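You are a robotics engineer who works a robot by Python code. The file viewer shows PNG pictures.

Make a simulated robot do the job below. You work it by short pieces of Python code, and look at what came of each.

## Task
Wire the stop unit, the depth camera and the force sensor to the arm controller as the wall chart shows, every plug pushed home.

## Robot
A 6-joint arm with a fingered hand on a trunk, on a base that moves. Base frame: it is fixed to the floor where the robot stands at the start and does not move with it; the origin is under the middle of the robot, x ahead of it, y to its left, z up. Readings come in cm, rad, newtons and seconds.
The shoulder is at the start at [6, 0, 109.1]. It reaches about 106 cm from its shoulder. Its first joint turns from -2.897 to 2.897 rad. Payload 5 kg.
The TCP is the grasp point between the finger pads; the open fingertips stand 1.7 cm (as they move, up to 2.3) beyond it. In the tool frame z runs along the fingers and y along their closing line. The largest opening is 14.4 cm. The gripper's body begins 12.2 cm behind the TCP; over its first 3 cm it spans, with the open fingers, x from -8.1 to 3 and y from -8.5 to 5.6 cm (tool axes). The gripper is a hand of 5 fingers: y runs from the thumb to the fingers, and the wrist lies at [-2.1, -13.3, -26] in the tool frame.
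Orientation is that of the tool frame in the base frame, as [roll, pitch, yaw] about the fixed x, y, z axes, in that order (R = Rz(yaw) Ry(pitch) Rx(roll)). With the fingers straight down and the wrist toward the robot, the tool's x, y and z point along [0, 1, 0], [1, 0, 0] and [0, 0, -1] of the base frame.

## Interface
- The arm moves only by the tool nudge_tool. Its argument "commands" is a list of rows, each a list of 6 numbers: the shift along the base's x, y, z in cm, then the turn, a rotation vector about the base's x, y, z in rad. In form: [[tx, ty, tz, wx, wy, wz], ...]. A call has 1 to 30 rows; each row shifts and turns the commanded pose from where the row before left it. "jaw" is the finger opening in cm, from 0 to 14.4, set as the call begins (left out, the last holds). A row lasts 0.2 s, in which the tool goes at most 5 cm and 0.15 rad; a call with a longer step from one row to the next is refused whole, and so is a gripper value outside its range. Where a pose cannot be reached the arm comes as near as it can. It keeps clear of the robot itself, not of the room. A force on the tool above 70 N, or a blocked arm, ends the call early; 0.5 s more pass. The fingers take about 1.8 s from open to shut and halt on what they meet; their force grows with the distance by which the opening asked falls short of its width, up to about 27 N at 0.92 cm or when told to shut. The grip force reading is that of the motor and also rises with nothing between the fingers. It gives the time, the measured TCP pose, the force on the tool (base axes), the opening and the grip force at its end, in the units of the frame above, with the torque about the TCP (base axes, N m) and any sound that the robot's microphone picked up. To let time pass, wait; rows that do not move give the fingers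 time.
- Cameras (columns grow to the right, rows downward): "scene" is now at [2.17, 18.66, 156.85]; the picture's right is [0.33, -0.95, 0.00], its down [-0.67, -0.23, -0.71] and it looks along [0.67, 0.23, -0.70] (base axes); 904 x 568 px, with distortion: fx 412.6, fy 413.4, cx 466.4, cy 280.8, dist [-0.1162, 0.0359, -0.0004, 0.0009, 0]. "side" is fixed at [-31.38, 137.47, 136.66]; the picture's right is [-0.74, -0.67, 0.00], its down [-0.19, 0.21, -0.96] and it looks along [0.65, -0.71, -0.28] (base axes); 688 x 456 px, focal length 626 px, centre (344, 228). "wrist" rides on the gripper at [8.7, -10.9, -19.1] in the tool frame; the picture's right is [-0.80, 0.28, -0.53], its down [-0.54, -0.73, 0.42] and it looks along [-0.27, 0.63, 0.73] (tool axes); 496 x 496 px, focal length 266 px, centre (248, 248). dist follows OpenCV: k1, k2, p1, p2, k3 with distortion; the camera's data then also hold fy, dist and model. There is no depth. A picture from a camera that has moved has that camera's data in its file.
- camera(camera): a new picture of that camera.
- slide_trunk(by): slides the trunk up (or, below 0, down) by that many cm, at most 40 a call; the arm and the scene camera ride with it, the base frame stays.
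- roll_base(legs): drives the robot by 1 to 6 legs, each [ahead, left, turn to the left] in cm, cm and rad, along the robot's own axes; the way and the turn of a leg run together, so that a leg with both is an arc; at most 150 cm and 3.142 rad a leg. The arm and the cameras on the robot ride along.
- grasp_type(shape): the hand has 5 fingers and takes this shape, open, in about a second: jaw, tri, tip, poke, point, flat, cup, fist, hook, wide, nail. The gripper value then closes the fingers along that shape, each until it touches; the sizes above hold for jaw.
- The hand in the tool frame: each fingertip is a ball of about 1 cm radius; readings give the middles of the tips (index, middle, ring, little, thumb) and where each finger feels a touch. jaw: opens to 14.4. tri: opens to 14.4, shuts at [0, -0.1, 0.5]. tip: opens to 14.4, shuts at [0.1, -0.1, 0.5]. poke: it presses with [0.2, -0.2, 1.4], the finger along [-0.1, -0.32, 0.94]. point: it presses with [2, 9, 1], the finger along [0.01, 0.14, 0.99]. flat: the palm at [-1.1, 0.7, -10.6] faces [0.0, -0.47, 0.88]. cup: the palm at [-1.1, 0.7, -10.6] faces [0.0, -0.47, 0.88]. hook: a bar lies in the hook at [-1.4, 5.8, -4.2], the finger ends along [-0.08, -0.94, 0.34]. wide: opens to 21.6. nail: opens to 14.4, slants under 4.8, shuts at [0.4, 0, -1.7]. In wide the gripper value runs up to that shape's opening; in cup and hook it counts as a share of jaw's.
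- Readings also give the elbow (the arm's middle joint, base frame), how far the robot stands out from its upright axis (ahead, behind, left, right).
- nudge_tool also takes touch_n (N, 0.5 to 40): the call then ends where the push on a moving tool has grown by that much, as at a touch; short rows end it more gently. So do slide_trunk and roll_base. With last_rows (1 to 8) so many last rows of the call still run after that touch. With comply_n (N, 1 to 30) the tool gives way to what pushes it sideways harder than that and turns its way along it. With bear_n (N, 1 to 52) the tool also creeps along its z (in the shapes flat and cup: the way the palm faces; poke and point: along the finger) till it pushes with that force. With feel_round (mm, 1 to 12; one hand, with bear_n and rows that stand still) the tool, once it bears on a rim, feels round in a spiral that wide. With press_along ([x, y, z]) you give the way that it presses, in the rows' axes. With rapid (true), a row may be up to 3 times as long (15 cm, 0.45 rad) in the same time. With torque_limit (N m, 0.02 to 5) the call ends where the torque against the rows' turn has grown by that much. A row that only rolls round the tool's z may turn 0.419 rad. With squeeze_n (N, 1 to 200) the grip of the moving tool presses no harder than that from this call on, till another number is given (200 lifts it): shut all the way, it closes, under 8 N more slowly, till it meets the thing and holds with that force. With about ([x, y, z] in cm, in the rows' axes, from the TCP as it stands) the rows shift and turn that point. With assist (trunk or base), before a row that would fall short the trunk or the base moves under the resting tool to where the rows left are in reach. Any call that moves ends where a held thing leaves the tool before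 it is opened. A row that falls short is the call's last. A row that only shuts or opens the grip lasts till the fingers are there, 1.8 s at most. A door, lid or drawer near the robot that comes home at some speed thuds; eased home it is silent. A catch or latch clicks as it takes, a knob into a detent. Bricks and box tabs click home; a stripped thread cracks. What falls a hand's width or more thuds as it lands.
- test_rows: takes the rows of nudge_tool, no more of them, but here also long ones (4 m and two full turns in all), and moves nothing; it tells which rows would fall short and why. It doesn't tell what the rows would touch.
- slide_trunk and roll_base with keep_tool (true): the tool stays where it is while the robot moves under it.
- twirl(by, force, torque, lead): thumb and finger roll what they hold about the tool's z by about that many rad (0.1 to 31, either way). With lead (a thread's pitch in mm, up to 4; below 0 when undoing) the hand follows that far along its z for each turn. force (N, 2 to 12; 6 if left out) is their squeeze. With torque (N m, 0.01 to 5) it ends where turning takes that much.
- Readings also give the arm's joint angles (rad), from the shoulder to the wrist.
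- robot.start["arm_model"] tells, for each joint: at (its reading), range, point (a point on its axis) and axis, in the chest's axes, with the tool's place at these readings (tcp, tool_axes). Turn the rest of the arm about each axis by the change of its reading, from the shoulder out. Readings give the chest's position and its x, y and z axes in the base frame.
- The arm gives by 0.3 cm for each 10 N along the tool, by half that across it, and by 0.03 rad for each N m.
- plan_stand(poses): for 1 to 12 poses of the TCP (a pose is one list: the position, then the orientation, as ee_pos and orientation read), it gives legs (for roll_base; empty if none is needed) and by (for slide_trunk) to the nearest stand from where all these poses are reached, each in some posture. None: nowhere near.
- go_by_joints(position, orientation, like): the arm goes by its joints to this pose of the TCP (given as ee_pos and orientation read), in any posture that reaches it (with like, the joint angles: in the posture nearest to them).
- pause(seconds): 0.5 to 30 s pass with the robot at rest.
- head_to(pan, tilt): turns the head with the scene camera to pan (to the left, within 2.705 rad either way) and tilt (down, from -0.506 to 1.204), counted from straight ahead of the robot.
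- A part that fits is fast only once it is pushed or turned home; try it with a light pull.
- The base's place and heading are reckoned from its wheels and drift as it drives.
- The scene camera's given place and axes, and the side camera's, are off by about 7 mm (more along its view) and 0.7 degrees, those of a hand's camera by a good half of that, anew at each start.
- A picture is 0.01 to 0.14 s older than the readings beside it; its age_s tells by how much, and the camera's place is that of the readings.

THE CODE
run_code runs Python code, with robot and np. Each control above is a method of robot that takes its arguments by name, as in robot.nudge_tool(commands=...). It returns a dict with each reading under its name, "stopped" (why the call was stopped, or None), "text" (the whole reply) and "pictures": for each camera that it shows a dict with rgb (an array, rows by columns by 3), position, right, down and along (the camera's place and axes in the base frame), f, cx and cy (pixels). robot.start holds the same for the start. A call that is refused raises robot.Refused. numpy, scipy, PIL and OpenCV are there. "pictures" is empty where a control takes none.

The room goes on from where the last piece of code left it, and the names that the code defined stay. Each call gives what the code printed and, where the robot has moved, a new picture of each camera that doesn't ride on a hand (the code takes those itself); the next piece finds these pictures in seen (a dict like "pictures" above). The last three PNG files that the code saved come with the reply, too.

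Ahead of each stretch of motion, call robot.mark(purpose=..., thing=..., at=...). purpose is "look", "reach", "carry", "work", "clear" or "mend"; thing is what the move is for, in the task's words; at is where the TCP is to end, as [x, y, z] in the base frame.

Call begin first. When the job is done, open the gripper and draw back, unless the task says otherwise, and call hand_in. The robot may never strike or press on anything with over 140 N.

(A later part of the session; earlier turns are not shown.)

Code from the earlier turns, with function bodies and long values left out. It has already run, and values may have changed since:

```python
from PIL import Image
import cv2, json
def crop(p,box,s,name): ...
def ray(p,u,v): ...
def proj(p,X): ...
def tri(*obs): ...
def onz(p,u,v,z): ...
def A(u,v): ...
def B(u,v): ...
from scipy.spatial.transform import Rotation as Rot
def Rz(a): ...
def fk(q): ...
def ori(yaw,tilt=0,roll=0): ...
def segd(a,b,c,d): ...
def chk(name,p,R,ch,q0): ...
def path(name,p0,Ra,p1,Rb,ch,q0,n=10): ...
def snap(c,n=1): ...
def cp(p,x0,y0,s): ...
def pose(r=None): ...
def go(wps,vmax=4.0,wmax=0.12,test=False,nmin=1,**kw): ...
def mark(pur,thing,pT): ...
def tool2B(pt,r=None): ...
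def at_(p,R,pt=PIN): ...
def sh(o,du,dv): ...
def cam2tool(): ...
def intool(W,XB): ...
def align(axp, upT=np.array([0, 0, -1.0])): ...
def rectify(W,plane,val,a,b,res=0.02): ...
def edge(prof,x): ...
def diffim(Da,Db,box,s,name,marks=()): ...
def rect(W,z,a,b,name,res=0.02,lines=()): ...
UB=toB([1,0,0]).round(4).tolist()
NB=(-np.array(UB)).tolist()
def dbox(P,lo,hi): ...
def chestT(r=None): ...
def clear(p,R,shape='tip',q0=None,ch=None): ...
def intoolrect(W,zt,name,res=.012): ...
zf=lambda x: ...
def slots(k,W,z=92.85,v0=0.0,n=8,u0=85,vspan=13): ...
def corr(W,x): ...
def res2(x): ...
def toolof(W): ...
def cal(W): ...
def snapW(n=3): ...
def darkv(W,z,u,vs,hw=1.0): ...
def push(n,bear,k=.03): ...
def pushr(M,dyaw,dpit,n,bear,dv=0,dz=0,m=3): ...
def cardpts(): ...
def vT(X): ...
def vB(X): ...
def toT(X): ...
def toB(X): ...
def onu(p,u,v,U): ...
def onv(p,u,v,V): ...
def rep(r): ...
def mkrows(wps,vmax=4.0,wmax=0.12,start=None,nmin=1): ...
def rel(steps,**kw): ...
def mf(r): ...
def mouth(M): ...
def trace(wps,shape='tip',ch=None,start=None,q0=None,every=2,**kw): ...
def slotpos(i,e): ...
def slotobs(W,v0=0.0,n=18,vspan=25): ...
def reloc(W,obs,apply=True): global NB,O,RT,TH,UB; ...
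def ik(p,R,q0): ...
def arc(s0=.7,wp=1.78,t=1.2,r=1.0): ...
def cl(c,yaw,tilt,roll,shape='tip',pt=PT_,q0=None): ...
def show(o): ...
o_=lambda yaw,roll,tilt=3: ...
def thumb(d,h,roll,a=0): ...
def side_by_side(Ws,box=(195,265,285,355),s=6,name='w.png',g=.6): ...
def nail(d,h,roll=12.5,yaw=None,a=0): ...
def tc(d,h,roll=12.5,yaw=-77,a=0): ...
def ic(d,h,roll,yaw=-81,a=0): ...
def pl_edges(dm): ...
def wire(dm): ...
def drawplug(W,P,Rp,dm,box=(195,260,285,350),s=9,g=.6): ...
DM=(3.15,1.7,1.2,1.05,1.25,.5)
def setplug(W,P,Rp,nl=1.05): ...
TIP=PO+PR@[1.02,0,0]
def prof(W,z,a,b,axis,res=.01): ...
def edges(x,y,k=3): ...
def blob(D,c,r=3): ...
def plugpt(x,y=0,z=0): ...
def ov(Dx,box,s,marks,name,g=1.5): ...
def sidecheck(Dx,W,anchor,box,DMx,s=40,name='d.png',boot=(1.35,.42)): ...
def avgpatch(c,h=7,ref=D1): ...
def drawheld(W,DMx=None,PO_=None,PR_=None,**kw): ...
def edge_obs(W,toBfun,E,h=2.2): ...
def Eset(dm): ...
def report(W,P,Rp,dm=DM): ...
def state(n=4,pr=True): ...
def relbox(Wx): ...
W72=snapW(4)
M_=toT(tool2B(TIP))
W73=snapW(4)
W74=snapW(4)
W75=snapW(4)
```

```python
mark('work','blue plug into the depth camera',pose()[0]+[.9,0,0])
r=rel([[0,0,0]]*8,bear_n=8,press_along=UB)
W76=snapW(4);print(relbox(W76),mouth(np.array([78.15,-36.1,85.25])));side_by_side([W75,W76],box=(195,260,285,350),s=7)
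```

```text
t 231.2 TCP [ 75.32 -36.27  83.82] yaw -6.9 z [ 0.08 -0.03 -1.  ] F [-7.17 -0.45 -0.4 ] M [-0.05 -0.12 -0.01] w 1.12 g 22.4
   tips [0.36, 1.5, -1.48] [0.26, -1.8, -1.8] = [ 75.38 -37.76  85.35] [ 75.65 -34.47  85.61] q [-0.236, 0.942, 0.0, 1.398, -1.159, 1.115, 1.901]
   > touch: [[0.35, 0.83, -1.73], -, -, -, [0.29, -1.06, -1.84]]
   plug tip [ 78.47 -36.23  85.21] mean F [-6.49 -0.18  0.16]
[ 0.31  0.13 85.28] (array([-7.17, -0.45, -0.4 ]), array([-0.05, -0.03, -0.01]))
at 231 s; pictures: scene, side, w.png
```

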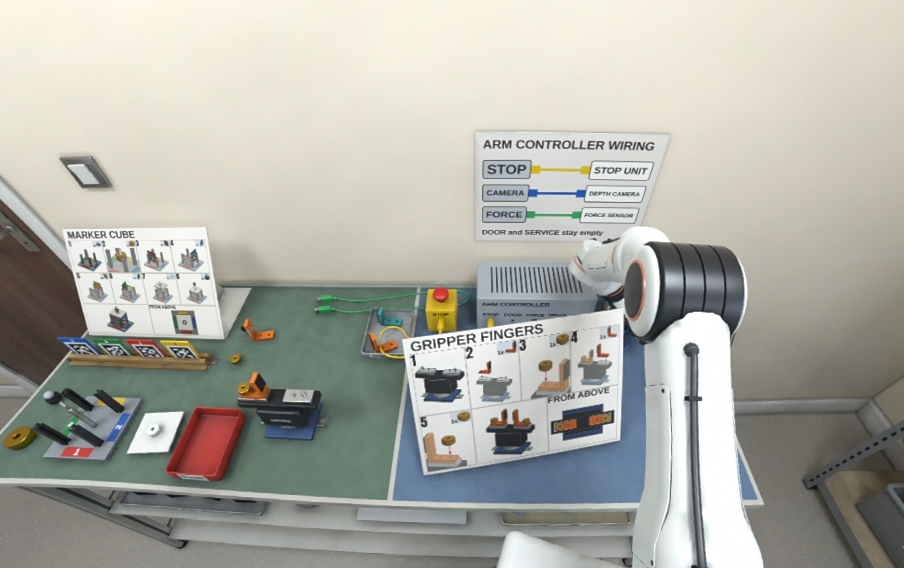

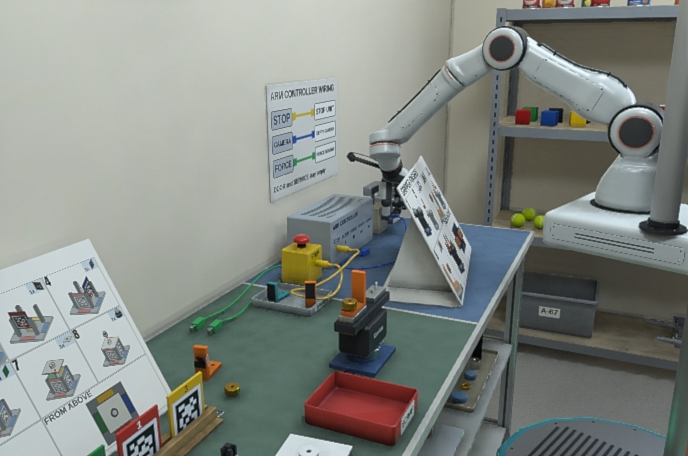

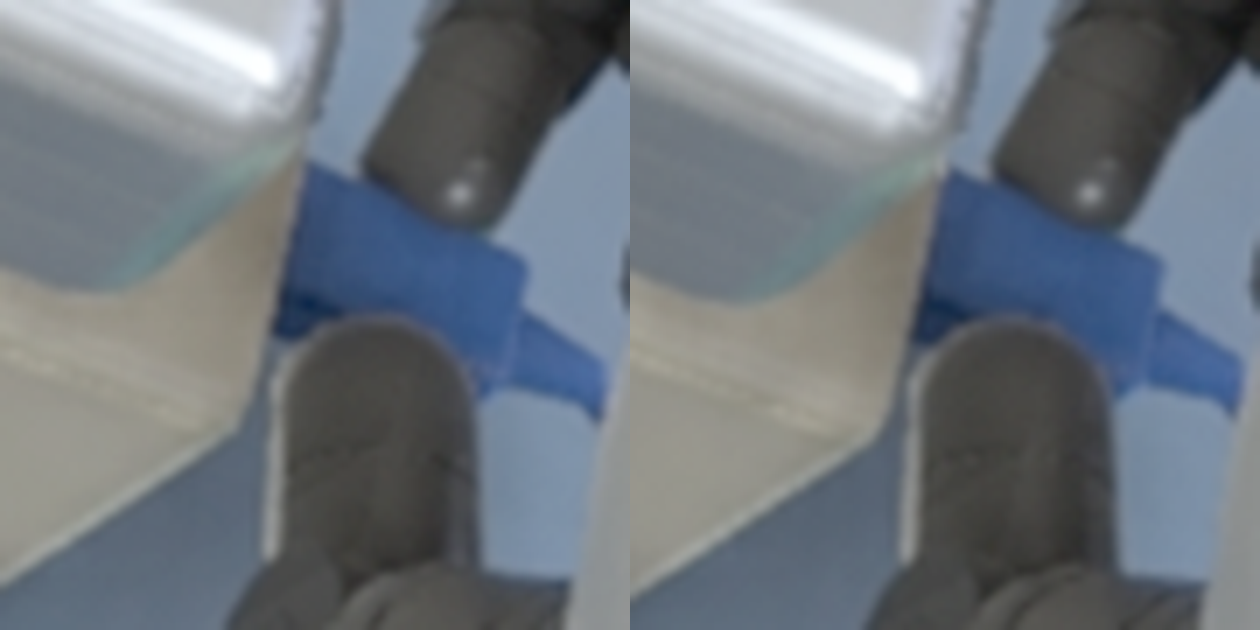

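```python
D76=snap('side',20)
sock=np.array([383.48,215.64])
def drawside(Dx,sockpx,S3,pitches,box,dm,s=36,depth=.2,boot=(1.35,.42),g=1.25):
    x0,y0,x1,y1=box;out=[]
    for pit in pitches:
        im=cv2.resize(np.clip(Dx['rgb'][y0:y1,x0:x1]*g,0,255).astype(np.uint8),None,fx=s,fy=s,interpolation=cv2.INTER_CUBIC)
        Rp=Rot.from_rotvec([0,np.radians(pit),0]).as_matrix();an=sockpx-proj(Dx,toB(S3))
        E=list(wire(dm))+[np.array([[-dm[0],0,z],[-dm[0]-boot[0],0,z*.65]]) for z in (boot[1],-boot[1])]
        for e in E:
            uv=(proj(Dx,toB((e-[dm[3]-depth,0,0])@Rp.T+S3))+an+.5-box[:2])*s
            cv2.line(im,tuple(uv[0].astype(int)),tuple(uv[1].astype(int)),(255,60,0),1,cv2.LINE_AA)
        cv2.putText(im,'%g'%pit,(10,30),0,1,(255,255,0),2);out.append(im)
    return np.concatenate(out,0)
Image.fromarray(drawside(D76,sock,np.array([78.15,-36.2,85.1]),(0,6,12),(380,208,410,222),DM,s=32)).save('d.png')
for tl in (4,8,11):
    for yw in (-7,):
        for u in (0,.8): print(tl,u,show(clear(*at_((78.4+u,-36.2,85.25),o_(yw,-1.3,tl),TIP),'nail')))
```

```text
4 0 ([-0.24, 0.95, 0.0, 1.39, -1.16, 1.14, 1.89], 0.0, 4.5, 23, 1.5, 19, 9.4)
4 0.8 ([-0.24, 0.97, 0.0, 1.35, -1.16, 1.15, 1.86], 0.0, 4.9, 23, 0.8, 17, 8.6)
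8 0 ([-0.24, 0.92, 0.0, 1.46, -1.21, 1.05, 2.02], 0.0, 3.1, 0, 1.6, 19, 10.7)
8 0.8 ([-0.24, 0.94, 0.0, 1.43, -1.2, 1.07, 2.0], 0.0, 3.7, 22, 1.0, 19, 9.9)
11 0 ([-0.24, 0.9, 0.0, 1.51, -1.25, 0.99, 2.13], 0.0, 1.9, 0, 1.6, 19, 11.6)
11 0.8 ([-0.24, 0.92, 0.0, 1.48, -1.24, 1.01, 2.11], 0.0, 2.6, 22, 1.0, 19, 10.8)
at 231 s; pictures: d.png
```

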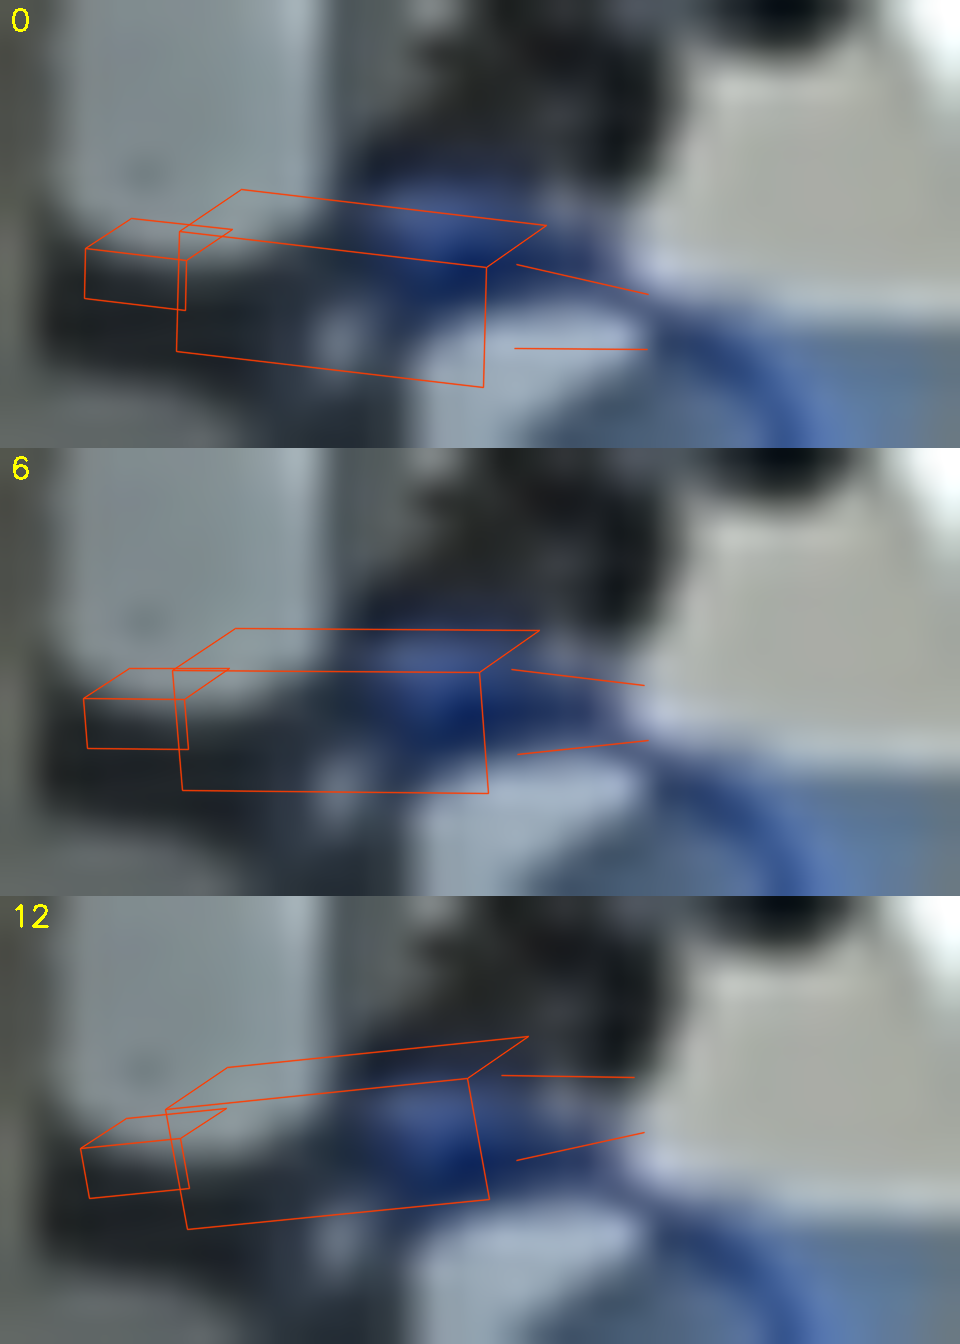

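```python
M_=toT(tool2B(TIP))+[-.2,0,-.3]
r=pushr(M_,0,-6.5,9,8,m=5)
W77=snapW(4);print(relbox(W77));side_by_side([W76,W77],box=(195,260,285,350),s=7)
```

```text
t 233.4 TCP [ 75.65 -36.13  83.48] yaw -6.9 z [ 0.19 -0.03 -0.98] F [-8.3   0.95  0.5 ] M [-0.01 -0.13  0.  ] w 1.2 g 22.2
   tips [0.36, 1.5, -1.48] [0.26, -1.8, -1.8] = [ 75.53 -37.62  85.  ] [ 75.77 -34.33  85.29] q [-0.232, 0.901, 0.0, 1.508, -1.223, 0.97, 2.122]
   > touch: [[0.33, 0.86, -1.72], -, -, -, [0.3, -1.04, -1.87]]
   plug tip [ 78.62 -36.09  85.23] mean F [-8.11 -0.14 -0.25]
   mean [-8.11 -0.14 -0.25] mouth (array([-8.3 ,  0.95,  0.5 ]), array([ 0.  , -0.  , -0.02]))
[ 0.47  0.15 85.21]
at 233 s; pictures: scene, side, w.png
```

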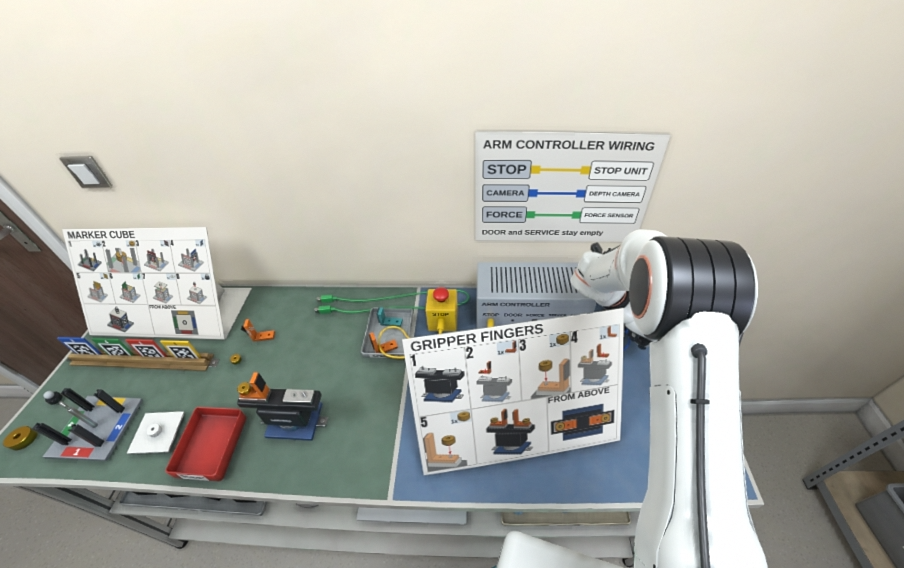

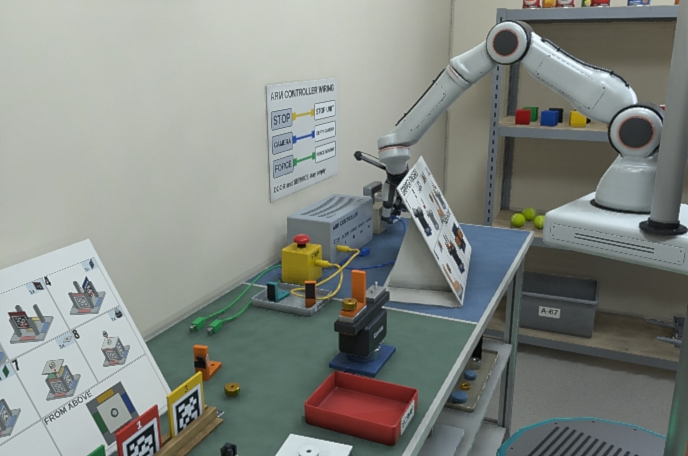

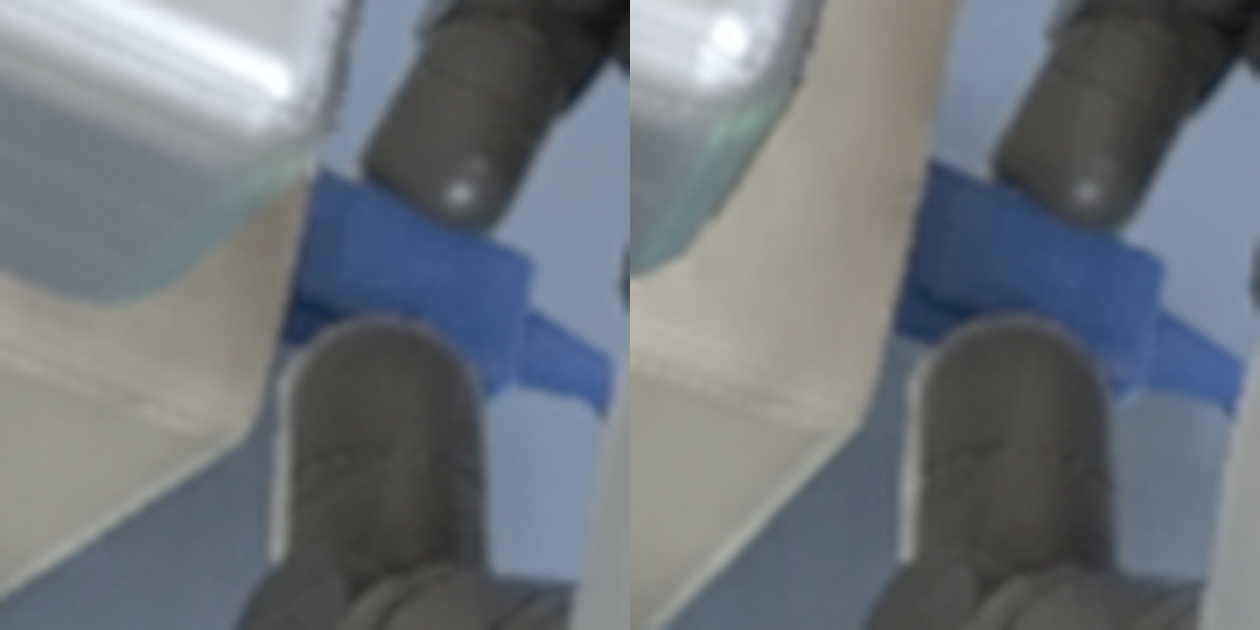

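```python
r=rel([[0,0,0]]*8,bear_n=14,press_along=UB,squeeze_n=25,jaw=0)
W78=snapW(4);print(relbox(W78),mouth(np.array([78.15,-36.1,84.95])));side_by_side([W77,W78],box=(195,260,285,350),s=7)
```

```text
t 235.2 TCP [ 75.78 -36.05  83.47] yaw -7.0 z [ 0.2  -0.03 -0.98] F [-14.22   1.15   0.7 ] M [-0.05 -0.23 -0.01] w 1.21 g 24.6
   tips [0.36, 1.5, -1.48] [0.26, -1.8, -1.8] = [ 75.66 -37.54  85.  ] [ 75.9  -34.24  85.28] q [-0.232, 0.906, 0.0, 1.499, -1.22, 0.974, 2.119]
   > touch: [[0.38, 0.82, -1.78], -, -, -, [0.33, -1.0, -1.77]]
   plug tip [ 78.75 -36.    85.22] mean F [-12.03   0.76   0.55]
[ 0.61  0.15 85.21] (array([-14.22,   1.15,   0.7 ]), array([-0.03,  0.  , -0.03]))
at 235 s; pictures: scene, side, w.png
```

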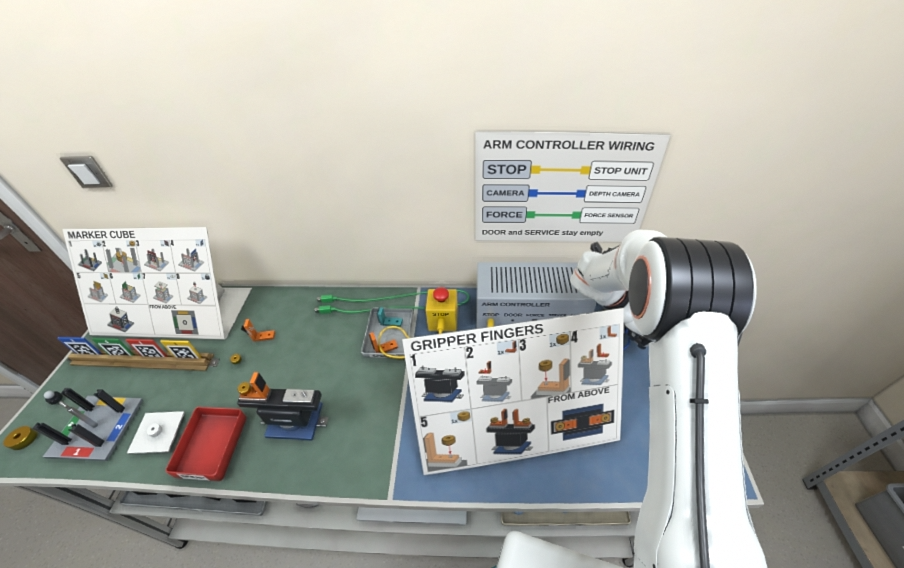

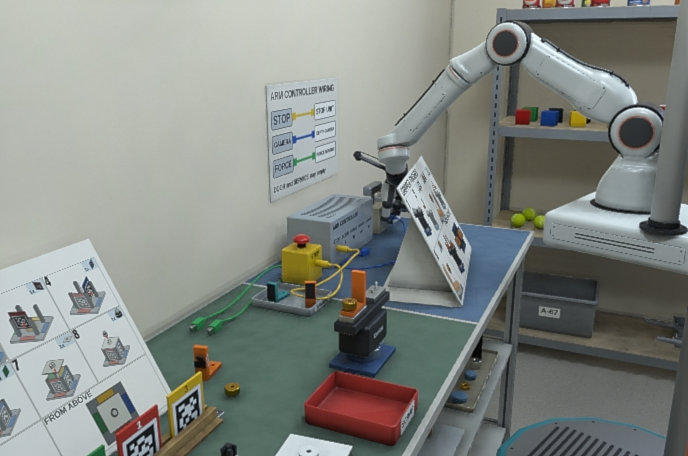

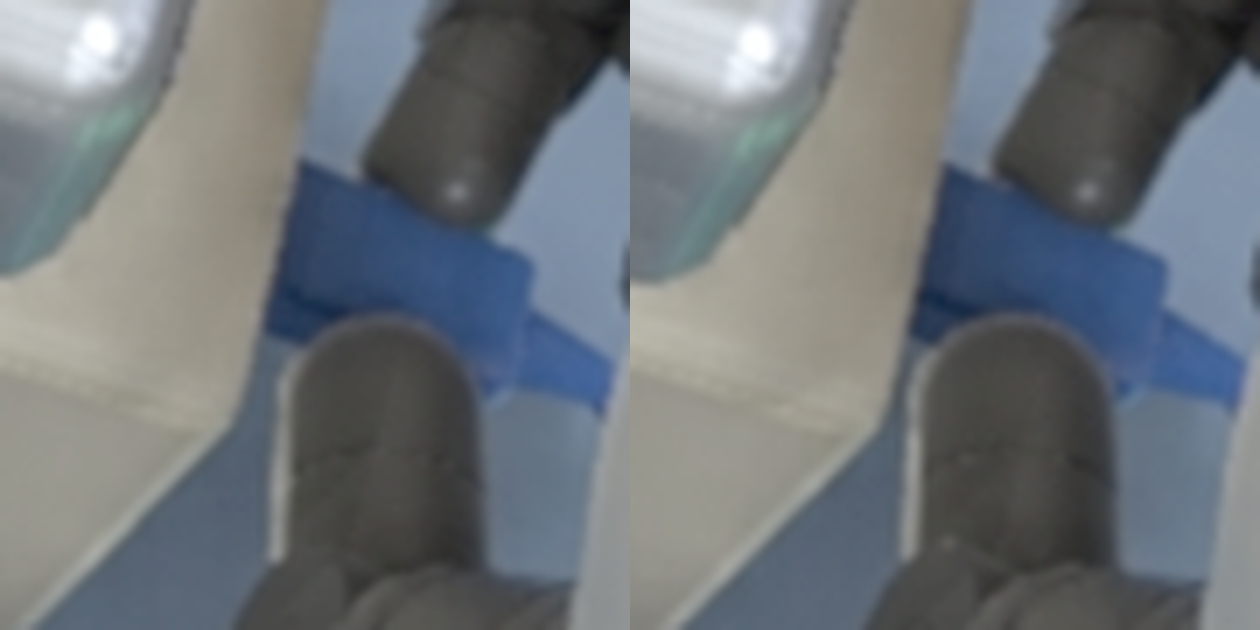

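```python
D78=snap('side',20)
Image.fromarray(drawside(D78,sock,np.array([78.15,-36.2,85.1]),(0,4),(380,208,410,222),DM,s=32,depth=.4)).save('d.png')
W78=snapW(8);im=rect(W78,85.55,(73,79),(-39.5,-33),'r.png',res=0.008)
print('far edge front',edges(*prof(W78,85.55,(76.5,76.9),(-37.5,-36.6),'v'),1),'rear',edges(*prof(W78,85.55,(74.55,74.8),(-37.5,-36.6),'v'),1),'rear face',edges(*prof(W78,85.55,(73.8,75),(-36.8,-36.45),'u'),1))
```

```text
far edge front [(-36.89, 2.3)] rear [(-36.74, 5.0)] rear face [(74.41, 3.6)]
at 235 s; pictures: d.png, r.png
```

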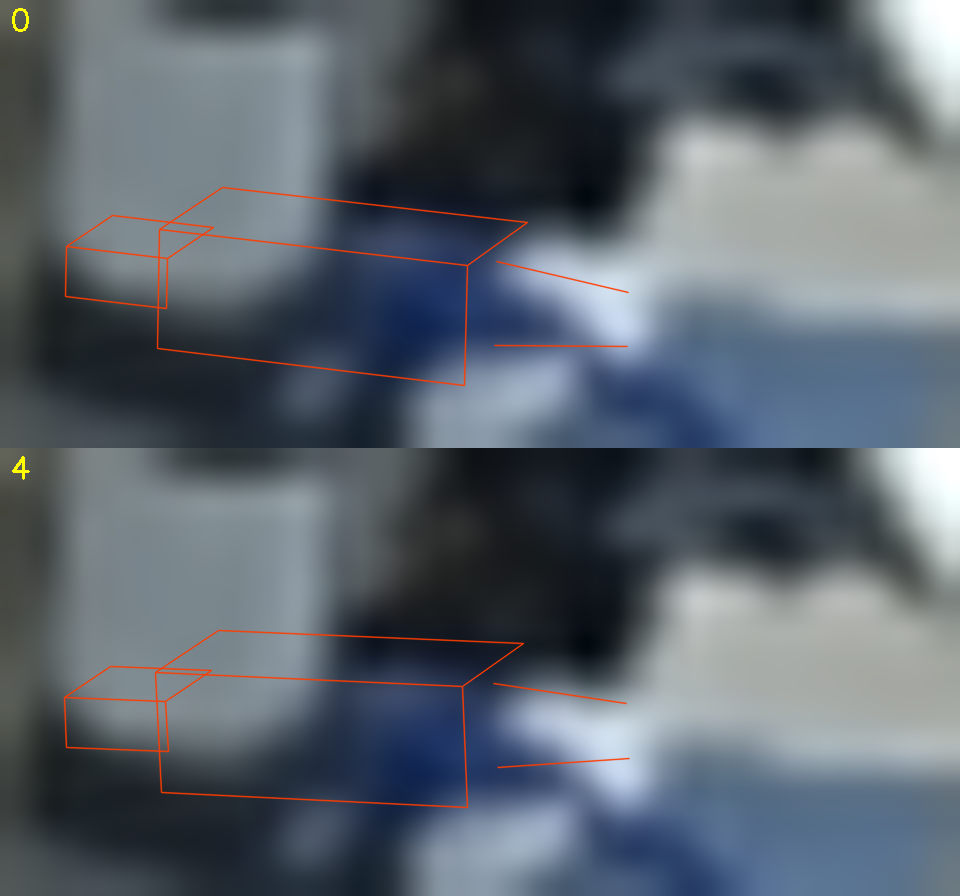

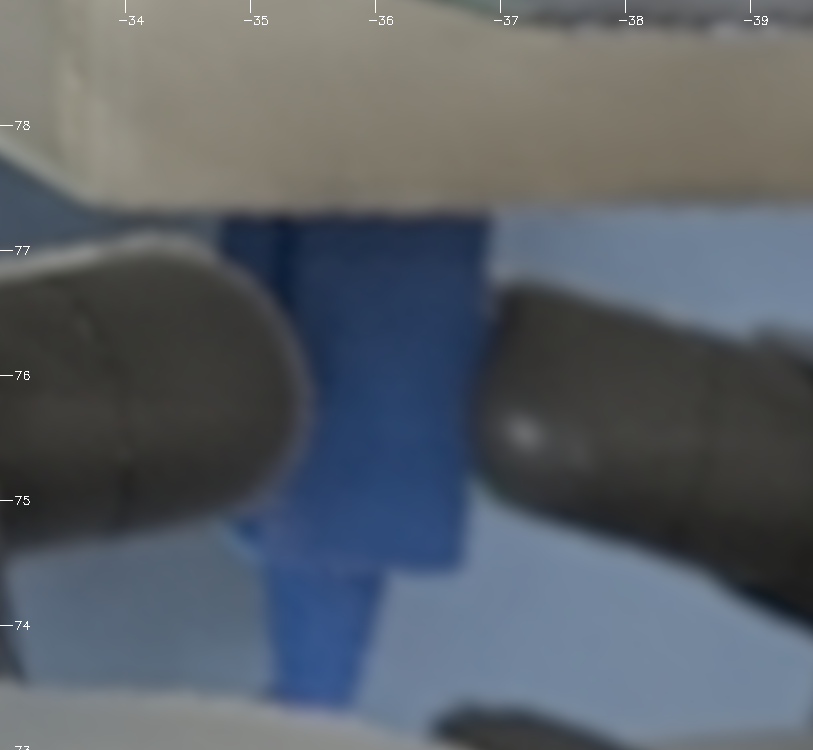

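```python
r=pushr(np.array([78.15,-36.1,84.95]),2,.7,9,19,dv=.04,dz=.04,m=4)
W79=snapW(4);print(relbox(W79));side_by_side([W78,W79],box=(195,260,285,350),s=7)
```

```text
t 237.2 TCP [ 76.43 -36.32  83.55] yaw -5.3 z [ 0.18 -0.02 -0.98] F [-15.82  -1.59   1.3 ] M [ 0.02 -0.27 -0.07] w 1.2 g 25.1
   tips [0.36, 1.5, -1.48] [0.06, -1.67, -1.92] = [ 76.37 -37.82  85.08] [ 76.29 -34.63  85.44] q [-0.229, 0.918, 0.0, 1.473, -1.213, 0.974, 2.07]
   > touch: [[0.37, 0.91, -1.8], -, -, -, [0.12, -0.89, -1.74]]
   > heard: snap
   plug tip [ 79.42 -36.2   85.26] mean F [-16.05  -0.89   1.38]
   mean [-16.05  -0.89   1.38] mouth (array([-15.82,  -1.59,   1.3 ]), array([-0.01, -0.02, -0.08]))
[ 1.24  0.09 85.12]
at 237 s; pictures: scene, side, w.png
```

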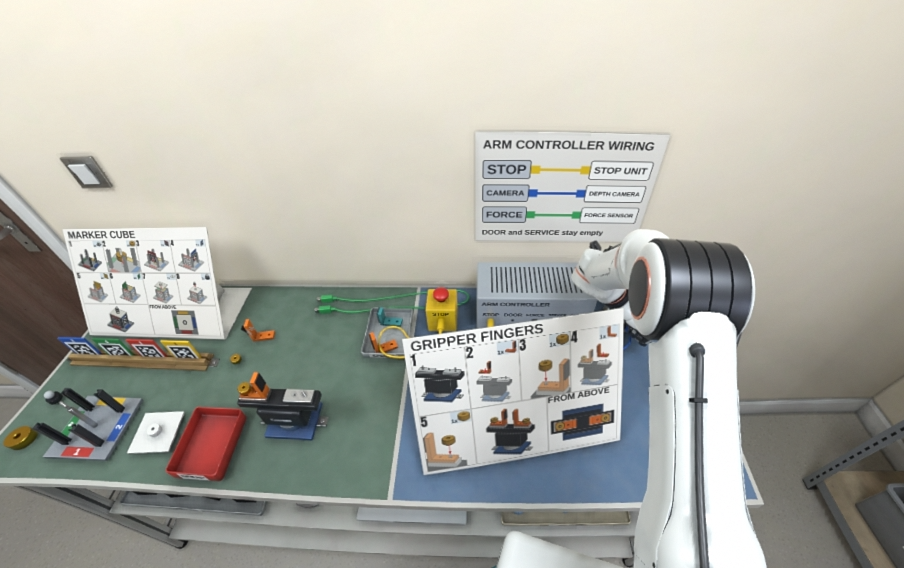

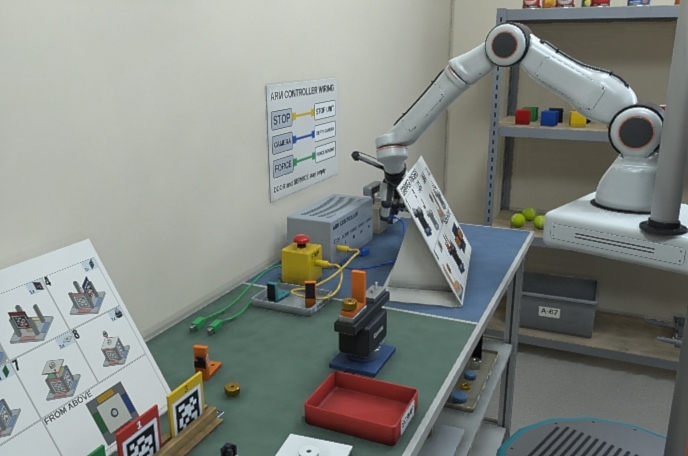

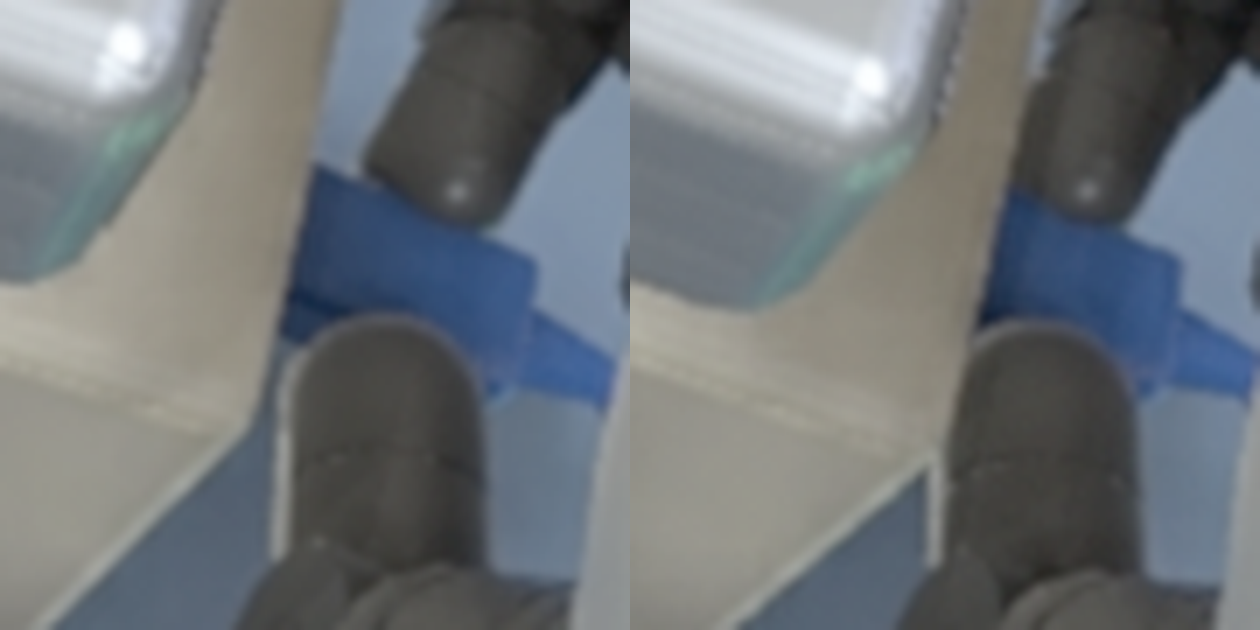

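```python
def rearface(Wx):
    x,y=prof(Wx,88.35,(77.6,78.6),(-39.3,-37.8),'u');F=edges(x,y,1)[0][0]
    rr=edges(*prof(Wx,85.55,(74.2,75.4),(-36.95,-36.55),'u'),1)[0][0];return F,rr,round(F+.07-rr,2)
print(rearface(W78),rearface(W79))
mark('work','blue plug in the depth camera, light pull',pose()[0]+[-.3,0,0])
r=rel([[-.12,0,0]]*2+[[0,0,0]]*6,bear_n=4,press_along=NB)
W80=snapW(6);print(rearface(W80));rect(W80,85.55,(73,79),(-39.5,-33),'r.png',res=0.008)
```

```text
(78.02, 74.42, 3.67) (78.23, 75.08, 3.22)
t 239.0 TCP [ 76.15 -36.19  83.61] yaw -4.7 z [ 0.18 -0.02 -0.98] F [ 4.54  1.08 -2.1 ] M [ 0.02  0.14 -0.01] w 1.09 g 24.8
   tips [0.36, 1.5, -1.48] [0.28, -1.81, -1.81] = [ 76.12 -37.69  85.14] [ 76.25 -34.38  85.43] q [-0.23, 0.901, 0.0, 1.499, -1.222, 0.965, 2.077]
   > touch: [[0.39, 0.76, -1.6], -, -, -, [0.26, -1.04, -1.75]]
   plug tip [ 79.15 -36.03  85.3 ] mean F [ 6.91 -0.53 -2.96]
(78.18, 74.83, 3.42)
at 239 s; pictures: scene, side, r.png
```

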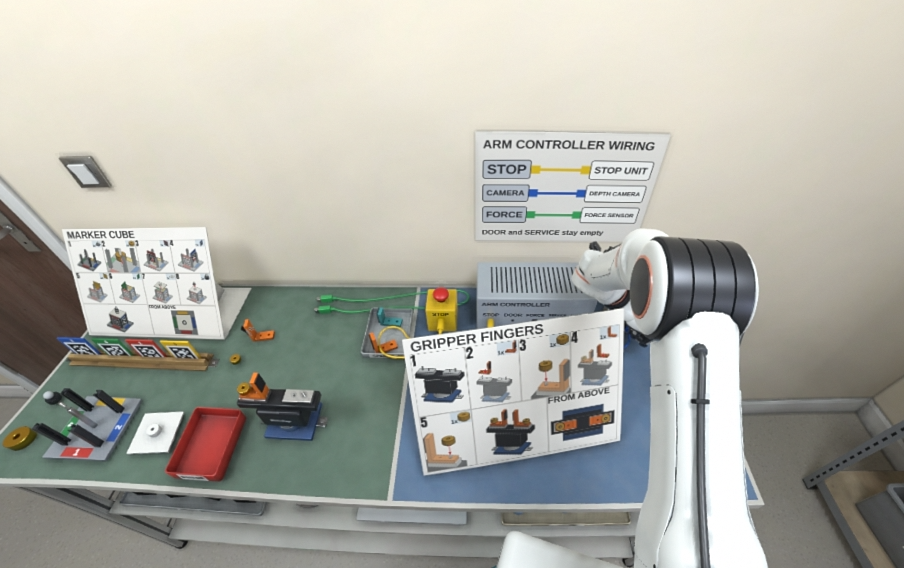

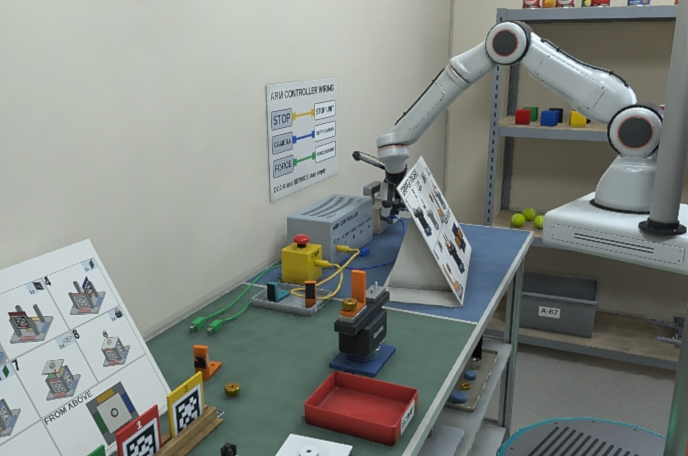

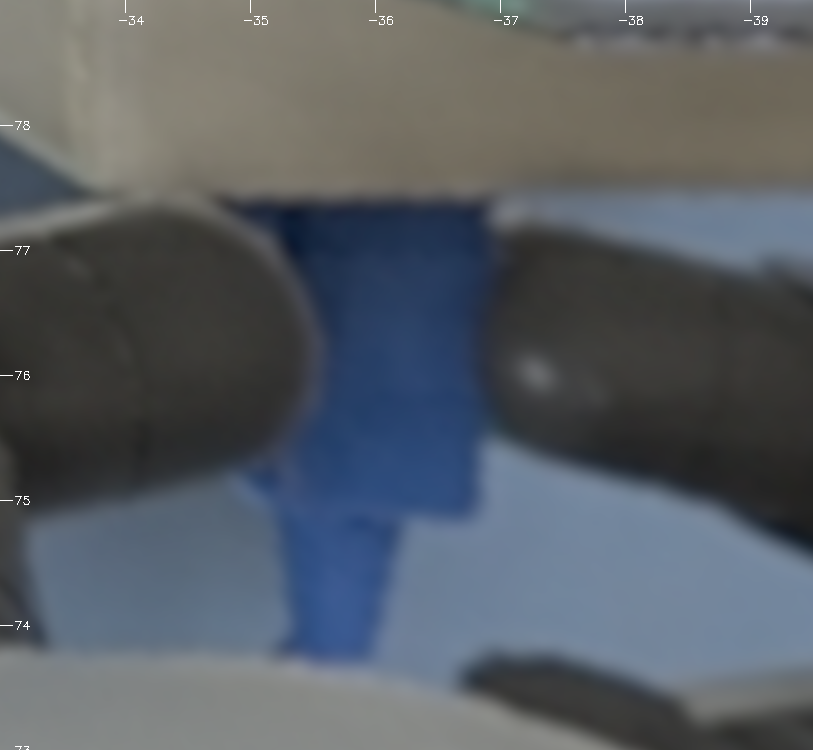

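```python
mark('work','blue plug in the depth camera, press home',pose()[0]+[.4,0,0])
r=rel([[.12,0,-.05]]*2+[[0,0,0]]*5,bear_n=16,press_along=UB)
W81=snapW(6);print(rearface(W81))
mark('clear','blue plug in the depth camera',pose()[0]+[-.5,0,5])
r=rel([[0,0,0],[-.15,0,0],[-.1,0,0],[0,0,0]],jaw=3.6,squeeze_n=200)
W82=snapW(6);print(rearface(W82));rect(W82,85.55,(73,79),(-39.5,-33),'r.png',res=0.008)
D82=snap('side',6);crop(D82,(300,190,430,300),8,'d.png')
```

```text
t 240.6 TCP [ 76.51 -36.17  83.6 ] yaw -5.3 z [ 0.18 -0.02 -0.98] F [-15.37   0.16   3.2 ] M [-0.01 -0.29 -0.08] w 1.2 g 24.9
   tips [0.36, 1.5, -1.48] [-0.11, -1.73, -1.96] = [ 76.45 -37.67  85.13] [ 76.21 -34.4   85.5 ] q [-0.23, 0.92, 0.0, 1.47, -1.213, 0.976, 2.07]
   > touch: [[0.42, 0.88, -1.56], -, -, -, [-0.03, -0.91, -1.73]]
   plug tip [ 79.5  -36.05  85.31] mean F [-15.83  -0.13   2.58]
(78.17, 74.99, 3.25)
t 242.6 TCP [ 76.78 -36.21  83.47] yaw -5.2 z [ 0.18 -0.02 -0.98] F [-0.51  0.06  0.  ] M [-0.01 -0.02  0.03] w 3.67 g 0.0
   tips [0.3, 2.82, -1.64] [0.19, -2.95, -1.79] = [ 76.52 -39.01  85.15] [ 76.91 -33.26  85.25] q [-0.232, 0.922, 0.0, 1.461, -1.21, 0.981, 2.061]
   > touch: [-, -, -, -, [1.19, -3.07, -1.61]]
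   plug tip [ 79.77 -36.08  85.17] mean F [-0.51  0.06  0.  ]
(77.94, 75.18, 2.83)
at 243 s; pictures: scene, side, r.png, d.png
```

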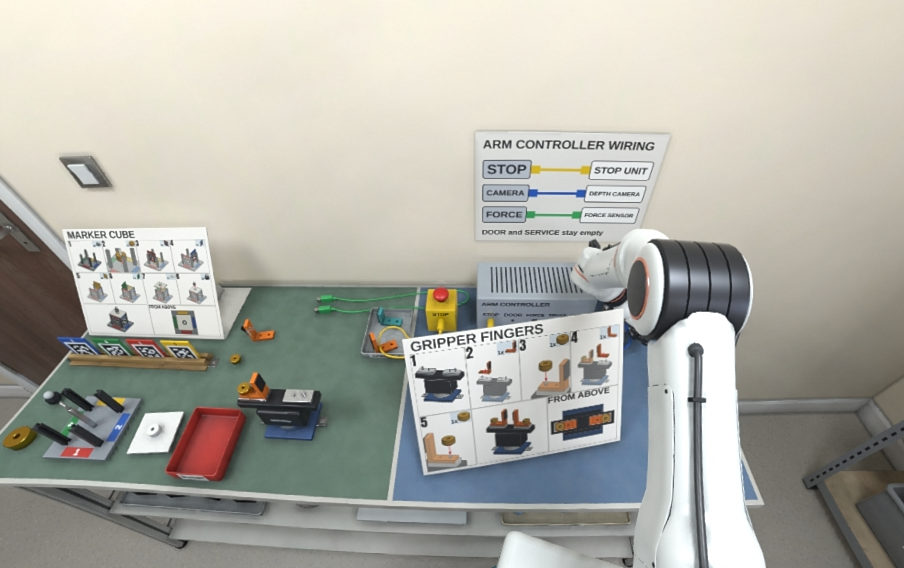

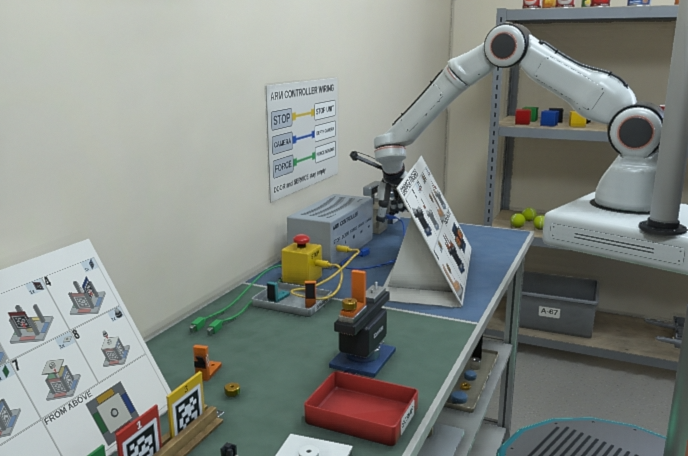

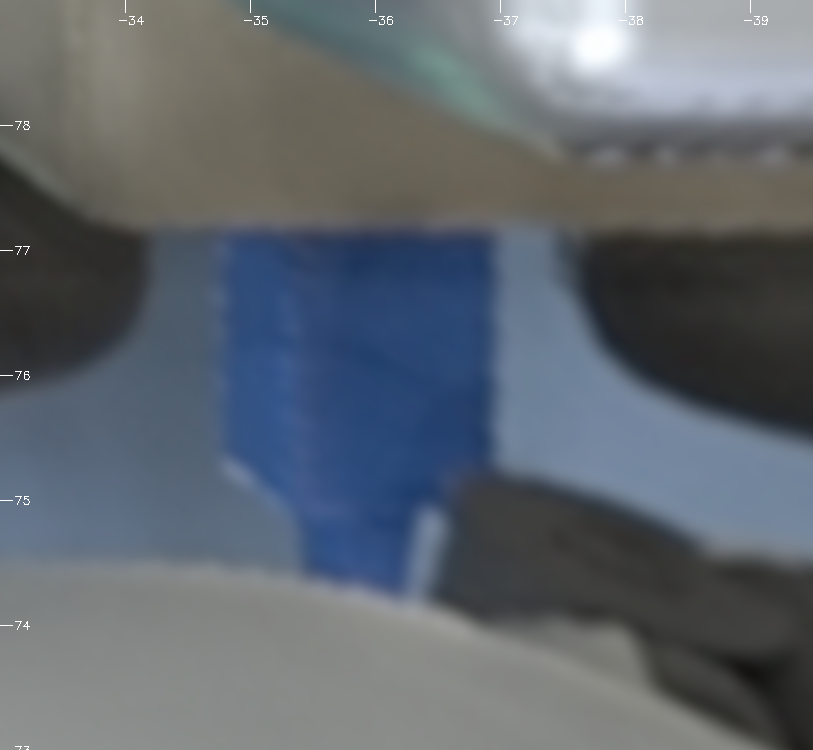

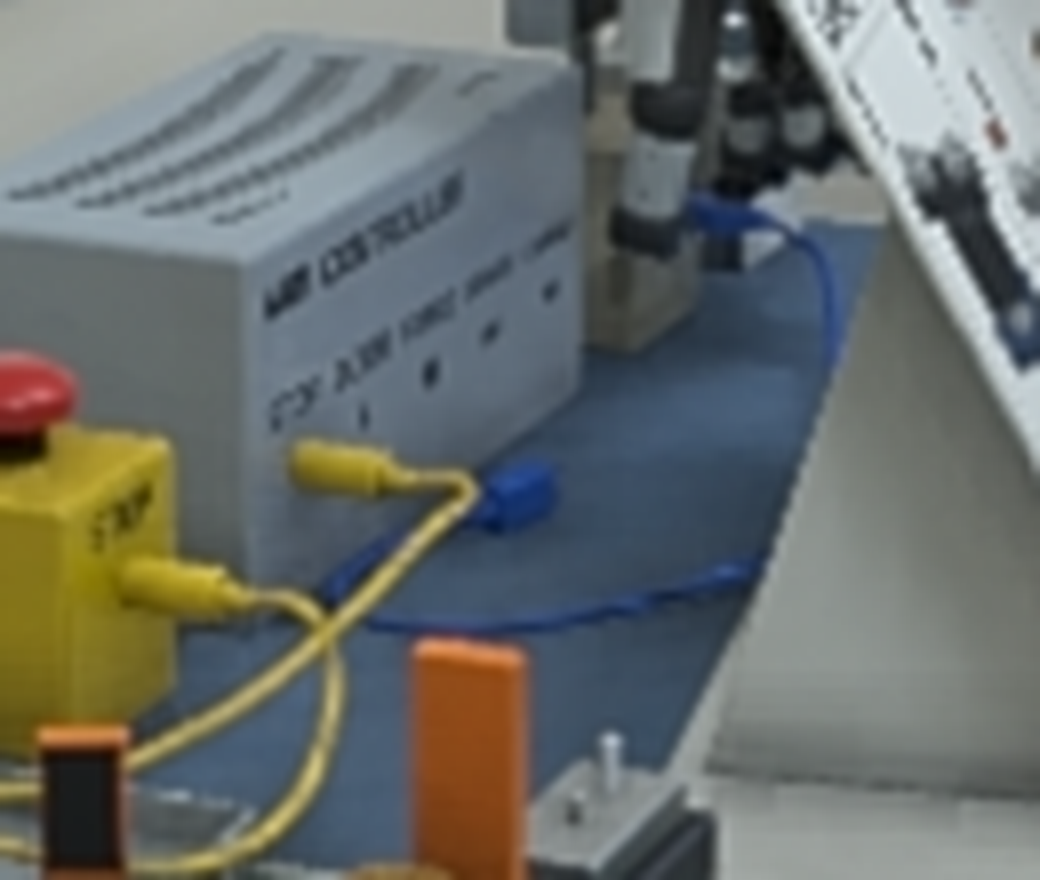

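```python
W82=snapW(10);D82=snap('side',20)
Lb=edges(*prof(W82,80.04,(80.8,82.5),(-33.4,-31.8),'v'),1)[0][0];Rt_=edges(*prof(W82,88.35,(78.1,78.3),(-40.6,-39.4),'v'),1)[0][0]
far=edges(*prof(W82,85.55,(75.5,77),(-37.3,-36.6),'v'),1)[0][0];nb=edges(*prof(W82,84.35,(75.3,76.7),(-35.7,-34.9),'v'),2)
print(Lb,Rt_,far,nb,toT(W82['position']))
Image.fromarray(drawside(D82,sock,np.array([78.15,-36.2,85.1]),(0,),(378,206,410,222),DM,s=36,depth=1.05)).save('d.png')
Image.fromarray(np.concatenate([drawheld(w,box=(205,265,285,345),s=8) for w in (W76,W77,W81)],1)).save('w.png')
```

```text
-32.52 -39.76 -36.97 [(-35.4, 1.4), (-34.99, 0.1)] [ 82.82 -26.06 103.33]
at 243 s; pictures: d.png, w.png
```

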